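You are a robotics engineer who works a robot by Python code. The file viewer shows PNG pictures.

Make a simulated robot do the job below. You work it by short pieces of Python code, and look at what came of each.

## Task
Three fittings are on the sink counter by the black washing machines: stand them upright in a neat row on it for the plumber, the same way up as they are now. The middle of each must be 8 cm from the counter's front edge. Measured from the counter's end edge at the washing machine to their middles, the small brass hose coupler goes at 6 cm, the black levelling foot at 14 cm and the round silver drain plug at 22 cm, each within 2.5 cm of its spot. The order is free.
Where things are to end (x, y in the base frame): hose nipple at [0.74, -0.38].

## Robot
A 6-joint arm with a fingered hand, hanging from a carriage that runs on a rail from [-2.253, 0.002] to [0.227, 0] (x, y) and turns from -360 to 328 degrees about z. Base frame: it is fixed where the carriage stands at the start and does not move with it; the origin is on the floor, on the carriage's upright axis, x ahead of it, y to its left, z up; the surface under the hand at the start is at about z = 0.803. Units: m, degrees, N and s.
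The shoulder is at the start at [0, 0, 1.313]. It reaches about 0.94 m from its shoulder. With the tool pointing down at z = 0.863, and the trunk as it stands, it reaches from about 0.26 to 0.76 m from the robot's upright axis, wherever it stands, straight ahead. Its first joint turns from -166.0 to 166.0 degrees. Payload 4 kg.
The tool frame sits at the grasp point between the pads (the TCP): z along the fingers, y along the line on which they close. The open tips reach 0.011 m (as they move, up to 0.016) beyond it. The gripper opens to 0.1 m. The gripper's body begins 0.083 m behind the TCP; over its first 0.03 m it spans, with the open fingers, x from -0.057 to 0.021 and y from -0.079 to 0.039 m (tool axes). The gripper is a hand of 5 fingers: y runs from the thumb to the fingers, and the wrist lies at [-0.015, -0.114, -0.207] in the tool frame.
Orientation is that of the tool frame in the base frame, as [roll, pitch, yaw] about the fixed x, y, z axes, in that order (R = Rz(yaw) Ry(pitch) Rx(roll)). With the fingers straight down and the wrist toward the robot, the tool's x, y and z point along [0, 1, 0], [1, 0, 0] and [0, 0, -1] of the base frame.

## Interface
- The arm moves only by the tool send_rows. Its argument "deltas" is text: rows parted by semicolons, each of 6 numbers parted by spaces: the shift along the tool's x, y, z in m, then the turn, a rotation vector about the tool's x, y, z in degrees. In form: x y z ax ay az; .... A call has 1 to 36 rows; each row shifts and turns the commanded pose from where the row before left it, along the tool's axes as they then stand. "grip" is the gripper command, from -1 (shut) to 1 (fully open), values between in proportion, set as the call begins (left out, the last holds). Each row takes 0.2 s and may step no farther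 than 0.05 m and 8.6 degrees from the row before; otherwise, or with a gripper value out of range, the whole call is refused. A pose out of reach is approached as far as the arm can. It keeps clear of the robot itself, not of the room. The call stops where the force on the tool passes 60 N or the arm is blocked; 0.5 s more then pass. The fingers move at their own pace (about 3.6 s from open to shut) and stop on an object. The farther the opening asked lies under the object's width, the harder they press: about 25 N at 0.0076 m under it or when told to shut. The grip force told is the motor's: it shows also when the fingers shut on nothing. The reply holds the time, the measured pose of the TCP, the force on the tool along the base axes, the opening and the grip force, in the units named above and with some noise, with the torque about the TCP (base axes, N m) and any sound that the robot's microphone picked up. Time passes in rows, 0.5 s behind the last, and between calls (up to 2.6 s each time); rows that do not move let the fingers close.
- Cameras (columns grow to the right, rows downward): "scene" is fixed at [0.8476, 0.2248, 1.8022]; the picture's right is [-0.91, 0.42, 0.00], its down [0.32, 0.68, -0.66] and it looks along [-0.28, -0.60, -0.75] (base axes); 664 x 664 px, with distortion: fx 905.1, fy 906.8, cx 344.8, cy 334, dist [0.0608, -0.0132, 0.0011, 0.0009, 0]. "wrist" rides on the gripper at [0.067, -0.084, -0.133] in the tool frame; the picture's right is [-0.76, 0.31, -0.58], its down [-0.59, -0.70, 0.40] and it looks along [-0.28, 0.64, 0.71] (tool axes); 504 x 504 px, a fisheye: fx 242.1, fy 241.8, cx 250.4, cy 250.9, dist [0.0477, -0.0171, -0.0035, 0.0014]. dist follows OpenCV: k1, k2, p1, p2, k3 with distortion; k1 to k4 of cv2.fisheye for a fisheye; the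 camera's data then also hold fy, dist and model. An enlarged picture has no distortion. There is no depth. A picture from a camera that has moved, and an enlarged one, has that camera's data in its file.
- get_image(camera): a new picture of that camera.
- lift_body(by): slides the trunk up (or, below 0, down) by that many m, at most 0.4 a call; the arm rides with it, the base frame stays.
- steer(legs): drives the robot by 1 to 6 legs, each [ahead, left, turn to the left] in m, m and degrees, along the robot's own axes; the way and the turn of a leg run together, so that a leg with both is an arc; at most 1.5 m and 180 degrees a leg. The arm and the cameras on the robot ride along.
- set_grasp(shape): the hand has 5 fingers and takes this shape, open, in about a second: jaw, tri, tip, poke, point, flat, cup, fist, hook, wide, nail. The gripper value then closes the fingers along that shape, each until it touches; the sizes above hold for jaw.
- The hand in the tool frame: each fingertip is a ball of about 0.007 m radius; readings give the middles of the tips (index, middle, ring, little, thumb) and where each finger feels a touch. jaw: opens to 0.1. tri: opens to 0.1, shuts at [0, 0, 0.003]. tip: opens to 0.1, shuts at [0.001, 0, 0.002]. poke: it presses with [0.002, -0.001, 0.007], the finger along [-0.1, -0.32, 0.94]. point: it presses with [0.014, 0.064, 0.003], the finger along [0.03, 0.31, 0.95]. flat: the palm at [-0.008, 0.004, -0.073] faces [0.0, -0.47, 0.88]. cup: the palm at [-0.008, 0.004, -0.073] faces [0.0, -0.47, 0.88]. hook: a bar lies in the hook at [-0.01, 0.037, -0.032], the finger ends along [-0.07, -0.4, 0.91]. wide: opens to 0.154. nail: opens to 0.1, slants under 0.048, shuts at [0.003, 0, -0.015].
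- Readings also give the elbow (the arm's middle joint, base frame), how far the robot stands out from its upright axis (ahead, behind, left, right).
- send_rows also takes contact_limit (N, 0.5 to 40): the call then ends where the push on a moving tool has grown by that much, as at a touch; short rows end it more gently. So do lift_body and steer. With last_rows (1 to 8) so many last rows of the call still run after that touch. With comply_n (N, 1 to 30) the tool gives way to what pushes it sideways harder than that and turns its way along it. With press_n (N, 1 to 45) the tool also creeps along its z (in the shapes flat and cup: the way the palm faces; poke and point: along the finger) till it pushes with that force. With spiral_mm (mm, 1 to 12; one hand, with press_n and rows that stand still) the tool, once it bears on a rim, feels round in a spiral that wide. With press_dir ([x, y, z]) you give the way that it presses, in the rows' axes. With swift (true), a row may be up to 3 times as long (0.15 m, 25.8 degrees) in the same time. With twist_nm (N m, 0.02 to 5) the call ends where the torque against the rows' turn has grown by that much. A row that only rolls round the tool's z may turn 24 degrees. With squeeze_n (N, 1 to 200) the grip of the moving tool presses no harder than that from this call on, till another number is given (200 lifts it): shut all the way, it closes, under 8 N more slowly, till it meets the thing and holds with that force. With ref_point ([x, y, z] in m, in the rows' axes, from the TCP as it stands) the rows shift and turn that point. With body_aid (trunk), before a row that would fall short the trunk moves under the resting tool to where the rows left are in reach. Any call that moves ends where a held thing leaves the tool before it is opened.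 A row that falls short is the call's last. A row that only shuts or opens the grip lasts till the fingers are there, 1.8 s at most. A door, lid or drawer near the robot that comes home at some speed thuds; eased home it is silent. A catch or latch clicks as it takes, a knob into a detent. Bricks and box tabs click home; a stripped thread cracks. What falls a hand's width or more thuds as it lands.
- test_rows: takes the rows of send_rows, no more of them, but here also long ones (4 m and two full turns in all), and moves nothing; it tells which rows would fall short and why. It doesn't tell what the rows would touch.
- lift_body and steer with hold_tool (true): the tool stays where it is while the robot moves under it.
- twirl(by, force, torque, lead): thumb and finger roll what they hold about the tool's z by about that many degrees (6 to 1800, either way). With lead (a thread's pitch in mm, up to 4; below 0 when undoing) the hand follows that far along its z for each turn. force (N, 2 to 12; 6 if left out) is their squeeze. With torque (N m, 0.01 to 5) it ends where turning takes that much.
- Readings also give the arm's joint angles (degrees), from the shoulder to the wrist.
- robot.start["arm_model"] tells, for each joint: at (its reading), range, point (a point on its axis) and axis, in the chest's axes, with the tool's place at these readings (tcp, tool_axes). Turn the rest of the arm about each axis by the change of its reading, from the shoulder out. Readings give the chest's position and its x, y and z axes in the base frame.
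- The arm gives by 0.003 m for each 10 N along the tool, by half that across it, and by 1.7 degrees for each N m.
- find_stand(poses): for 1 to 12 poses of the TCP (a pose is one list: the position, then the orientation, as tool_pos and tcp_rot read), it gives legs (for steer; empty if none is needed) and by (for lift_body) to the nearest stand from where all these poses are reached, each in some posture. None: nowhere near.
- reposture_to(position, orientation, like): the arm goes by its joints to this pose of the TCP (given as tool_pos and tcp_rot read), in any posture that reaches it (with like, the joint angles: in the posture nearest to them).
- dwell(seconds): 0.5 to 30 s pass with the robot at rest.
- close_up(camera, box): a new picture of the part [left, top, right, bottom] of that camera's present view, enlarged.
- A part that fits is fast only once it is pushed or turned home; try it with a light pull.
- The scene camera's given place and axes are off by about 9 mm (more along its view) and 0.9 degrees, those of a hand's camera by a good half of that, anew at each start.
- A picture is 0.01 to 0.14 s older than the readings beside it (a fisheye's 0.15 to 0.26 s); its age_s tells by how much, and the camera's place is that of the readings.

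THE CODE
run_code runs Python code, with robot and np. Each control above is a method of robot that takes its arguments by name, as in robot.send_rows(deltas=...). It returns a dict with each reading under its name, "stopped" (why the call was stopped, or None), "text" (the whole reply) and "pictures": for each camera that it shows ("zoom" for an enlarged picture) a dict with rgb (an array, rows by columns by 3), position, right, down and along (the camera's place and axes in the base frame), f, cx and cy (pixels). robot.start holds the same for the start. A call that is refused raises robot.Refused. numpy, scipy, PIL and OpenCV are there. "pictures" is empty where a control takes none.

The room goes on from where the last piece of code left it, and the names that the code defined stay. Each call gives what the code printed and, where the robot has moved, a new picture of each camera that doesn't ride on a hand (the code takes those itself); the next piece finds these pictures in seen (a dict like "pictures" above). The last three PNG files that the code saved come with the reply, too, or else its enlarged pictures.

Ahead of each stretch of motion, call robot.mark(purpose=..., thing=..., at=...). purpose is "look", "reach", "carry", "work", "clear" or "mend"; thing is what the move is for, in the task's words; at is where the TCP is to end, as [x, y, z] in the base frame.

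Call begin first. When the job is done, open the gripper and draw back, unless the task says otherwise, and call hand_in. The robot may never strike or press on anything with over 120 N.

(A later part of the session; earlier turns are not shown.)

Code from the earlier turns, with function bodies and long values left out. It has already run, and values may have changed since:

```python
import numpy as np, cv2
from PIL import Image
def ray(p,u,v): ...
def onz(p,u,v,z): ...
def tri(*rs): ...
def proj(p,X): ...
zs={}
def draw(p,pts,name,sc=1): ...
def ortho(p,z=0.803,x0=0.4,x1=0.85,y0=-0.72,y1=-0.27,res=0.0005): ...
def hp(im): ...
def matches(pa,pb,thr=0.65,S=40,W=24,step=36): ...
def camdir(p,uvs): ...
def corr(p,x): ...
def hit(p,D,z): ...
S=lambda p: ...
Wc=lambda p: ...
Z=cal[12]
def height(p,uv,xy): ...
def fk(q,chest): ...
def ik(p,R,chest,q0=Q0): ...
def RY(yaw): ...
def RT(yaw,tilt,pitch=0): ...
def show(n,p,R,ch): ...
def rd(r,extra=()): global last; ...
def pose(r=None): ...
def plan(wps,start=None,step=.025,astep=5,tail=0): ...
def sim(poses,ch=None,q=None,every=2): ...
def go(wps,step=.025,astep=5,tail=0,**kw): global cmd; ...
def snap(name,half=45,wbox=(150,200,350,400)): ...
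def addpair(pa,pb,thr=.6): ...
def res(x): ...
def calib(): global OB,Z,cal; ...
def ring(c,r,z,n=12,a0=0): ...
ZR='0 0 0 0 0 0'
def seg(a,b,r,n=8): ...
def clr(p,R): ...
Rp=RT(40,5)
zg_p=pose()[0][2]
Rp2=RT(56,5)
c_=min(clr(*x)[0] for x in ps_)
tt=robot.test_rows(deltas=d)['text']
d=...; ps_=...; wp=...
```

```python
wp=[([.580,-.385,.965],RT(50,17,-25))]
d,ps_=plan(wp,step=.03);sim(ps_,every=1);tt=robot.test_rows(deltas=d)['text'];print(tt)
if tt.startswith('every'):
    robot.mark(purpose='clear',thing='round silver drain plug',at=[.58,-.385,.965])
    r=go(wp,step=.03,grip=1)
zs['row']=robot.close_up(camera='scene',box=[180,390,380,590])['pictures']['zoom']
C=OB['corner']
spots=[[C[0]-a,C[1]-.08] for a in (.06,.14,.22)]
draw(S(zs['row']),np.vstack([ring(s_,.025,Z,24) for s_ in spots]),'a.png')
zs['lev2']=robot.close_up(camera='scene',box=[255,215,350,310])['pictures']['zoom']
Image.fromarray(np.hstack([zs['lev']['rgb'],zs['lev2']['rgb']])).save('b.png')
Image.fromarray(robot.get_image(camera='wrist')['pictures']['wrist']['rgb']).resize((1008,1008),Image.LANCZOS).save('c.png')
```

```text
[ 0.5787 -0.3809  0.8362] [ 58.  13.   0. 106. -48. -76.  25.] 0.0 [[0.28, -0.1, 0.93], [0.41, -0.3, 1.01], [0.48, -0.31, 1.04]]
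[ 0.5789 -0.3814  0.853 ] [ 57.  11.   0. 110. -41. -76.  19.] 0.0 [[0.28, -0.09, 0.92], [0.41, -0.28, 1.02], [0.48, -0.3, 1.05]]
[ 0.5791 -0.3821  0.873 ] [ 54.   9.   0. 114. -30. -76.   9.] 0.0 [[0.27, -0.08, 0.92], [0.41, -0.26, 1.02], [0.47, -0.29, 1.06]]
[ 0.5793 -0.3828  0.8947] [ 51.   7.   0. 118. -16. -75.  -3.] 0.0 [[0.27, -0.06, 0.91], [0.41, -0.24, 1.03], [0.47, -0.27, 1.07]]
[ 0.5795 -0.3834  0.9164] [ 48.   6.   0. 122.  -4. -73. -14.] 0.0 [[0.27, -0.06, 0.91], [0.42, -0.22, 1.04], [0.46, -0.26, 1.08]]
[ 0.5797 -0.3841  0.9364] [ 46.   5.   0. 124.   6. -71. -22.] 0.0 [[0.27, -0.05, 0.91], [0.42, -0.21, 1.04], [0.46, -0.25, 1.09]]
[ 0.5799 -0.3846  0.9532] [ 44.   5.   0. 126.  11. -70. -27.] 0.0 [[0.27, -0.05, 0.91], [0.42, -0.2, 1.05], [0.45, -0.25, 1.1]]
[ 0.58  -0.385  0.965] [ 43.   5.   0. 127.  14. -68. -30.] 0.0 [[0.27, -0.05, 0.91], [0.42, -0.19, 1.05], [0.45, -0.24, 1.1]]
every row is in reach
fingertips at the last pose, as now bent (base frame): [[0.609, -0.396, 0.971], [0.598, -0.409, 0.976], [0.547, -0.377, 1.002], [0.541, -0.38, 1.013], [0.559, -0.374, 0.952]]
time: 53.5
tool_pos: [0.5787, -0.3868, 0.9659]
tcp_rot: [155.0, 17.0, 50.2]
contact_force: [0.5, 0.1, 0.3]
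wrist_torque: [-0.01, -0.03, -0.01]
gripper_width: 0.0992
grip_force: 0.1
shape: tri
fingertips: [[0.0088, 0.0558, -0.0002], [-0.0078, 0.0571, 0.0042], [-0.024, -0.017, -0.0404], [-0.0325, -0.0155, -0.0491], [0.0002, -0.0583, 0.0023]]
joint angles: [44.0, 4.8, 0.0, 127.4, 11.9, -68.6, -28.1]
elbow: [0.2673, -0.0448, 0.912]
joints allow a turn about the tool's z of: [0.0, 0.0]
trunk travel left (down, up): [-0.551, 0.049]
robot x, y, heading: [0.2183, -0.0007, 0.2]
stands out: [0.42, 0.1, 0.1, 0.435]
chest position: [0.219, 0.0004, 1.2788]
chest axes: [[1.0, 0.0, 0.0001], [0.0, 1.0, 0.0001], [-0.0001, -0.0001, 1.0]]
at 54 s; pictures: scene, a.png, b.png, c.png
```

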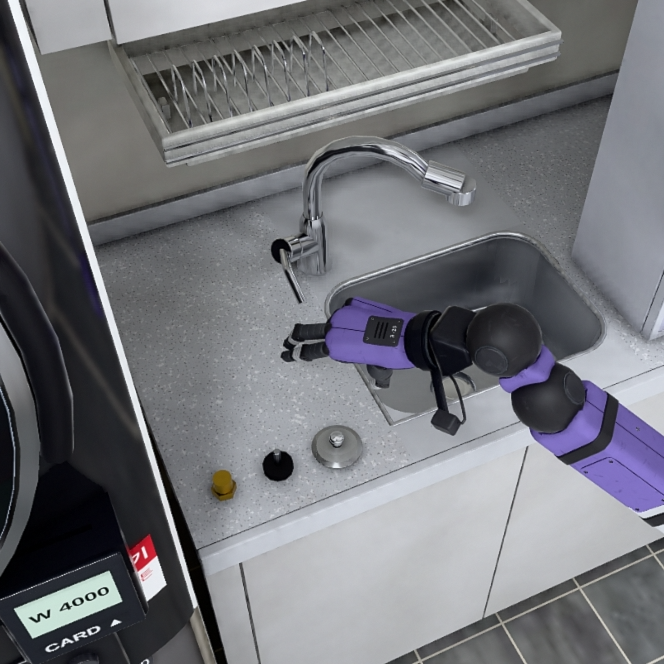

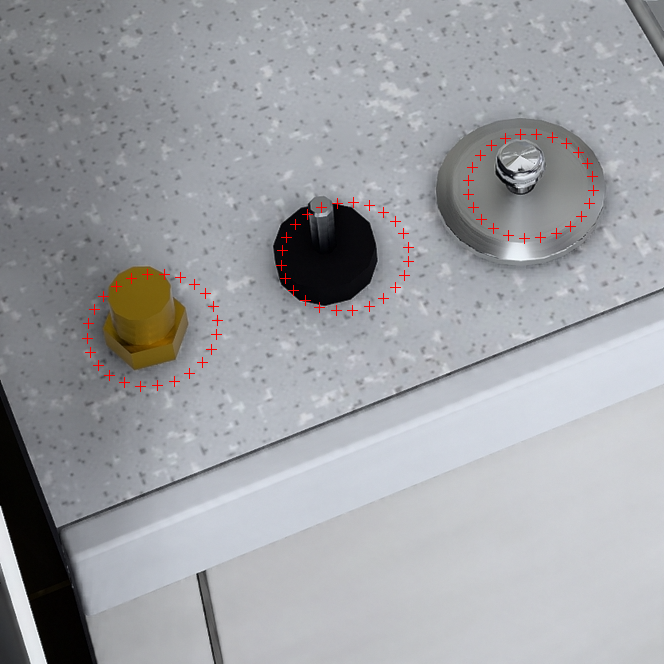

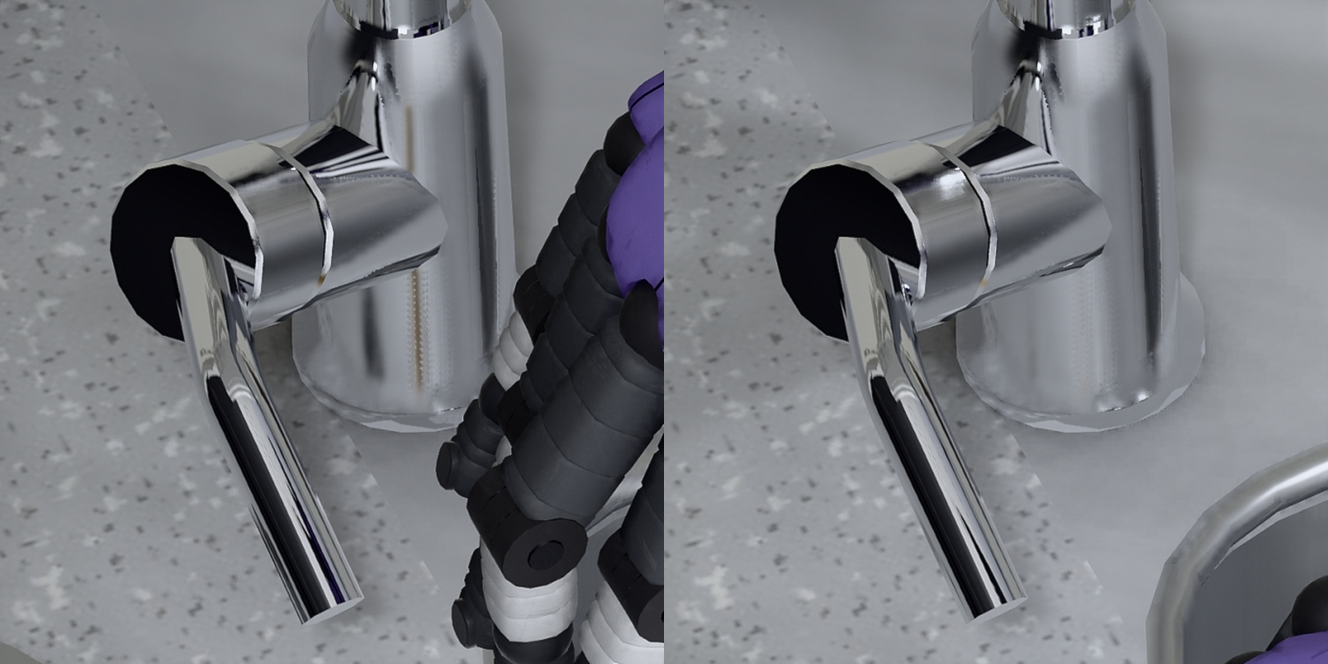

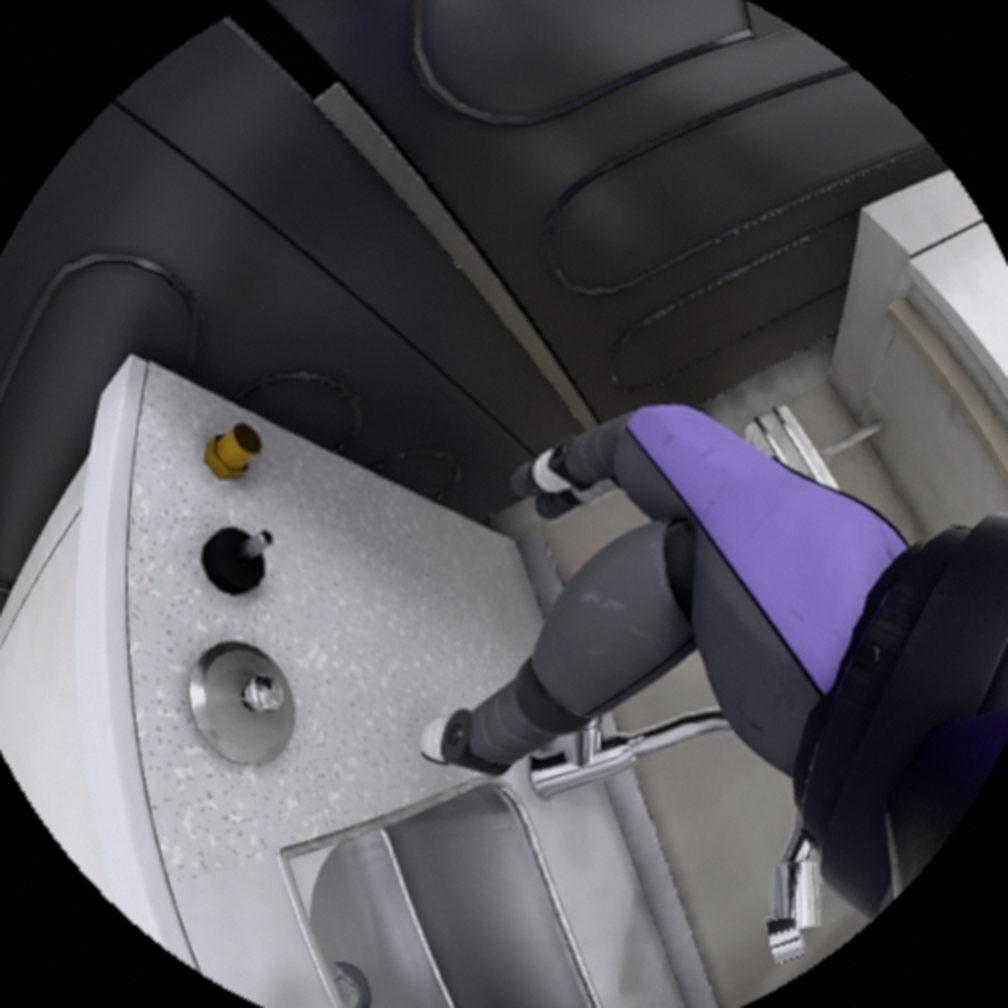

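```python
for n,uv,h in [('coupler',(141,293),.03),('foot',(320,206),.04),('plug',(520,156),.026)]:
    X=onz(S(zs['row']),*uv,Z+h);print(n,X[:2],'from end %.1f cm, from front %.1f cm'%((C[0]-X[0])*100,(C[1]-X[1])*100))
```

```text
coupler [ 0.7346 -0.3782] from end 5.8 cm, from front 7.8 cm
foot [ 0.6605 -0.3802] from end 13.2 cm, from front 8.0 cm
plug [ 0.5777 -0.3783] from end 21.5 cm, from front 7.8 cm
at 54 s; pictures: none, as the robot has not moved
```

Request:
hand_in()

```text
Handed in.
```

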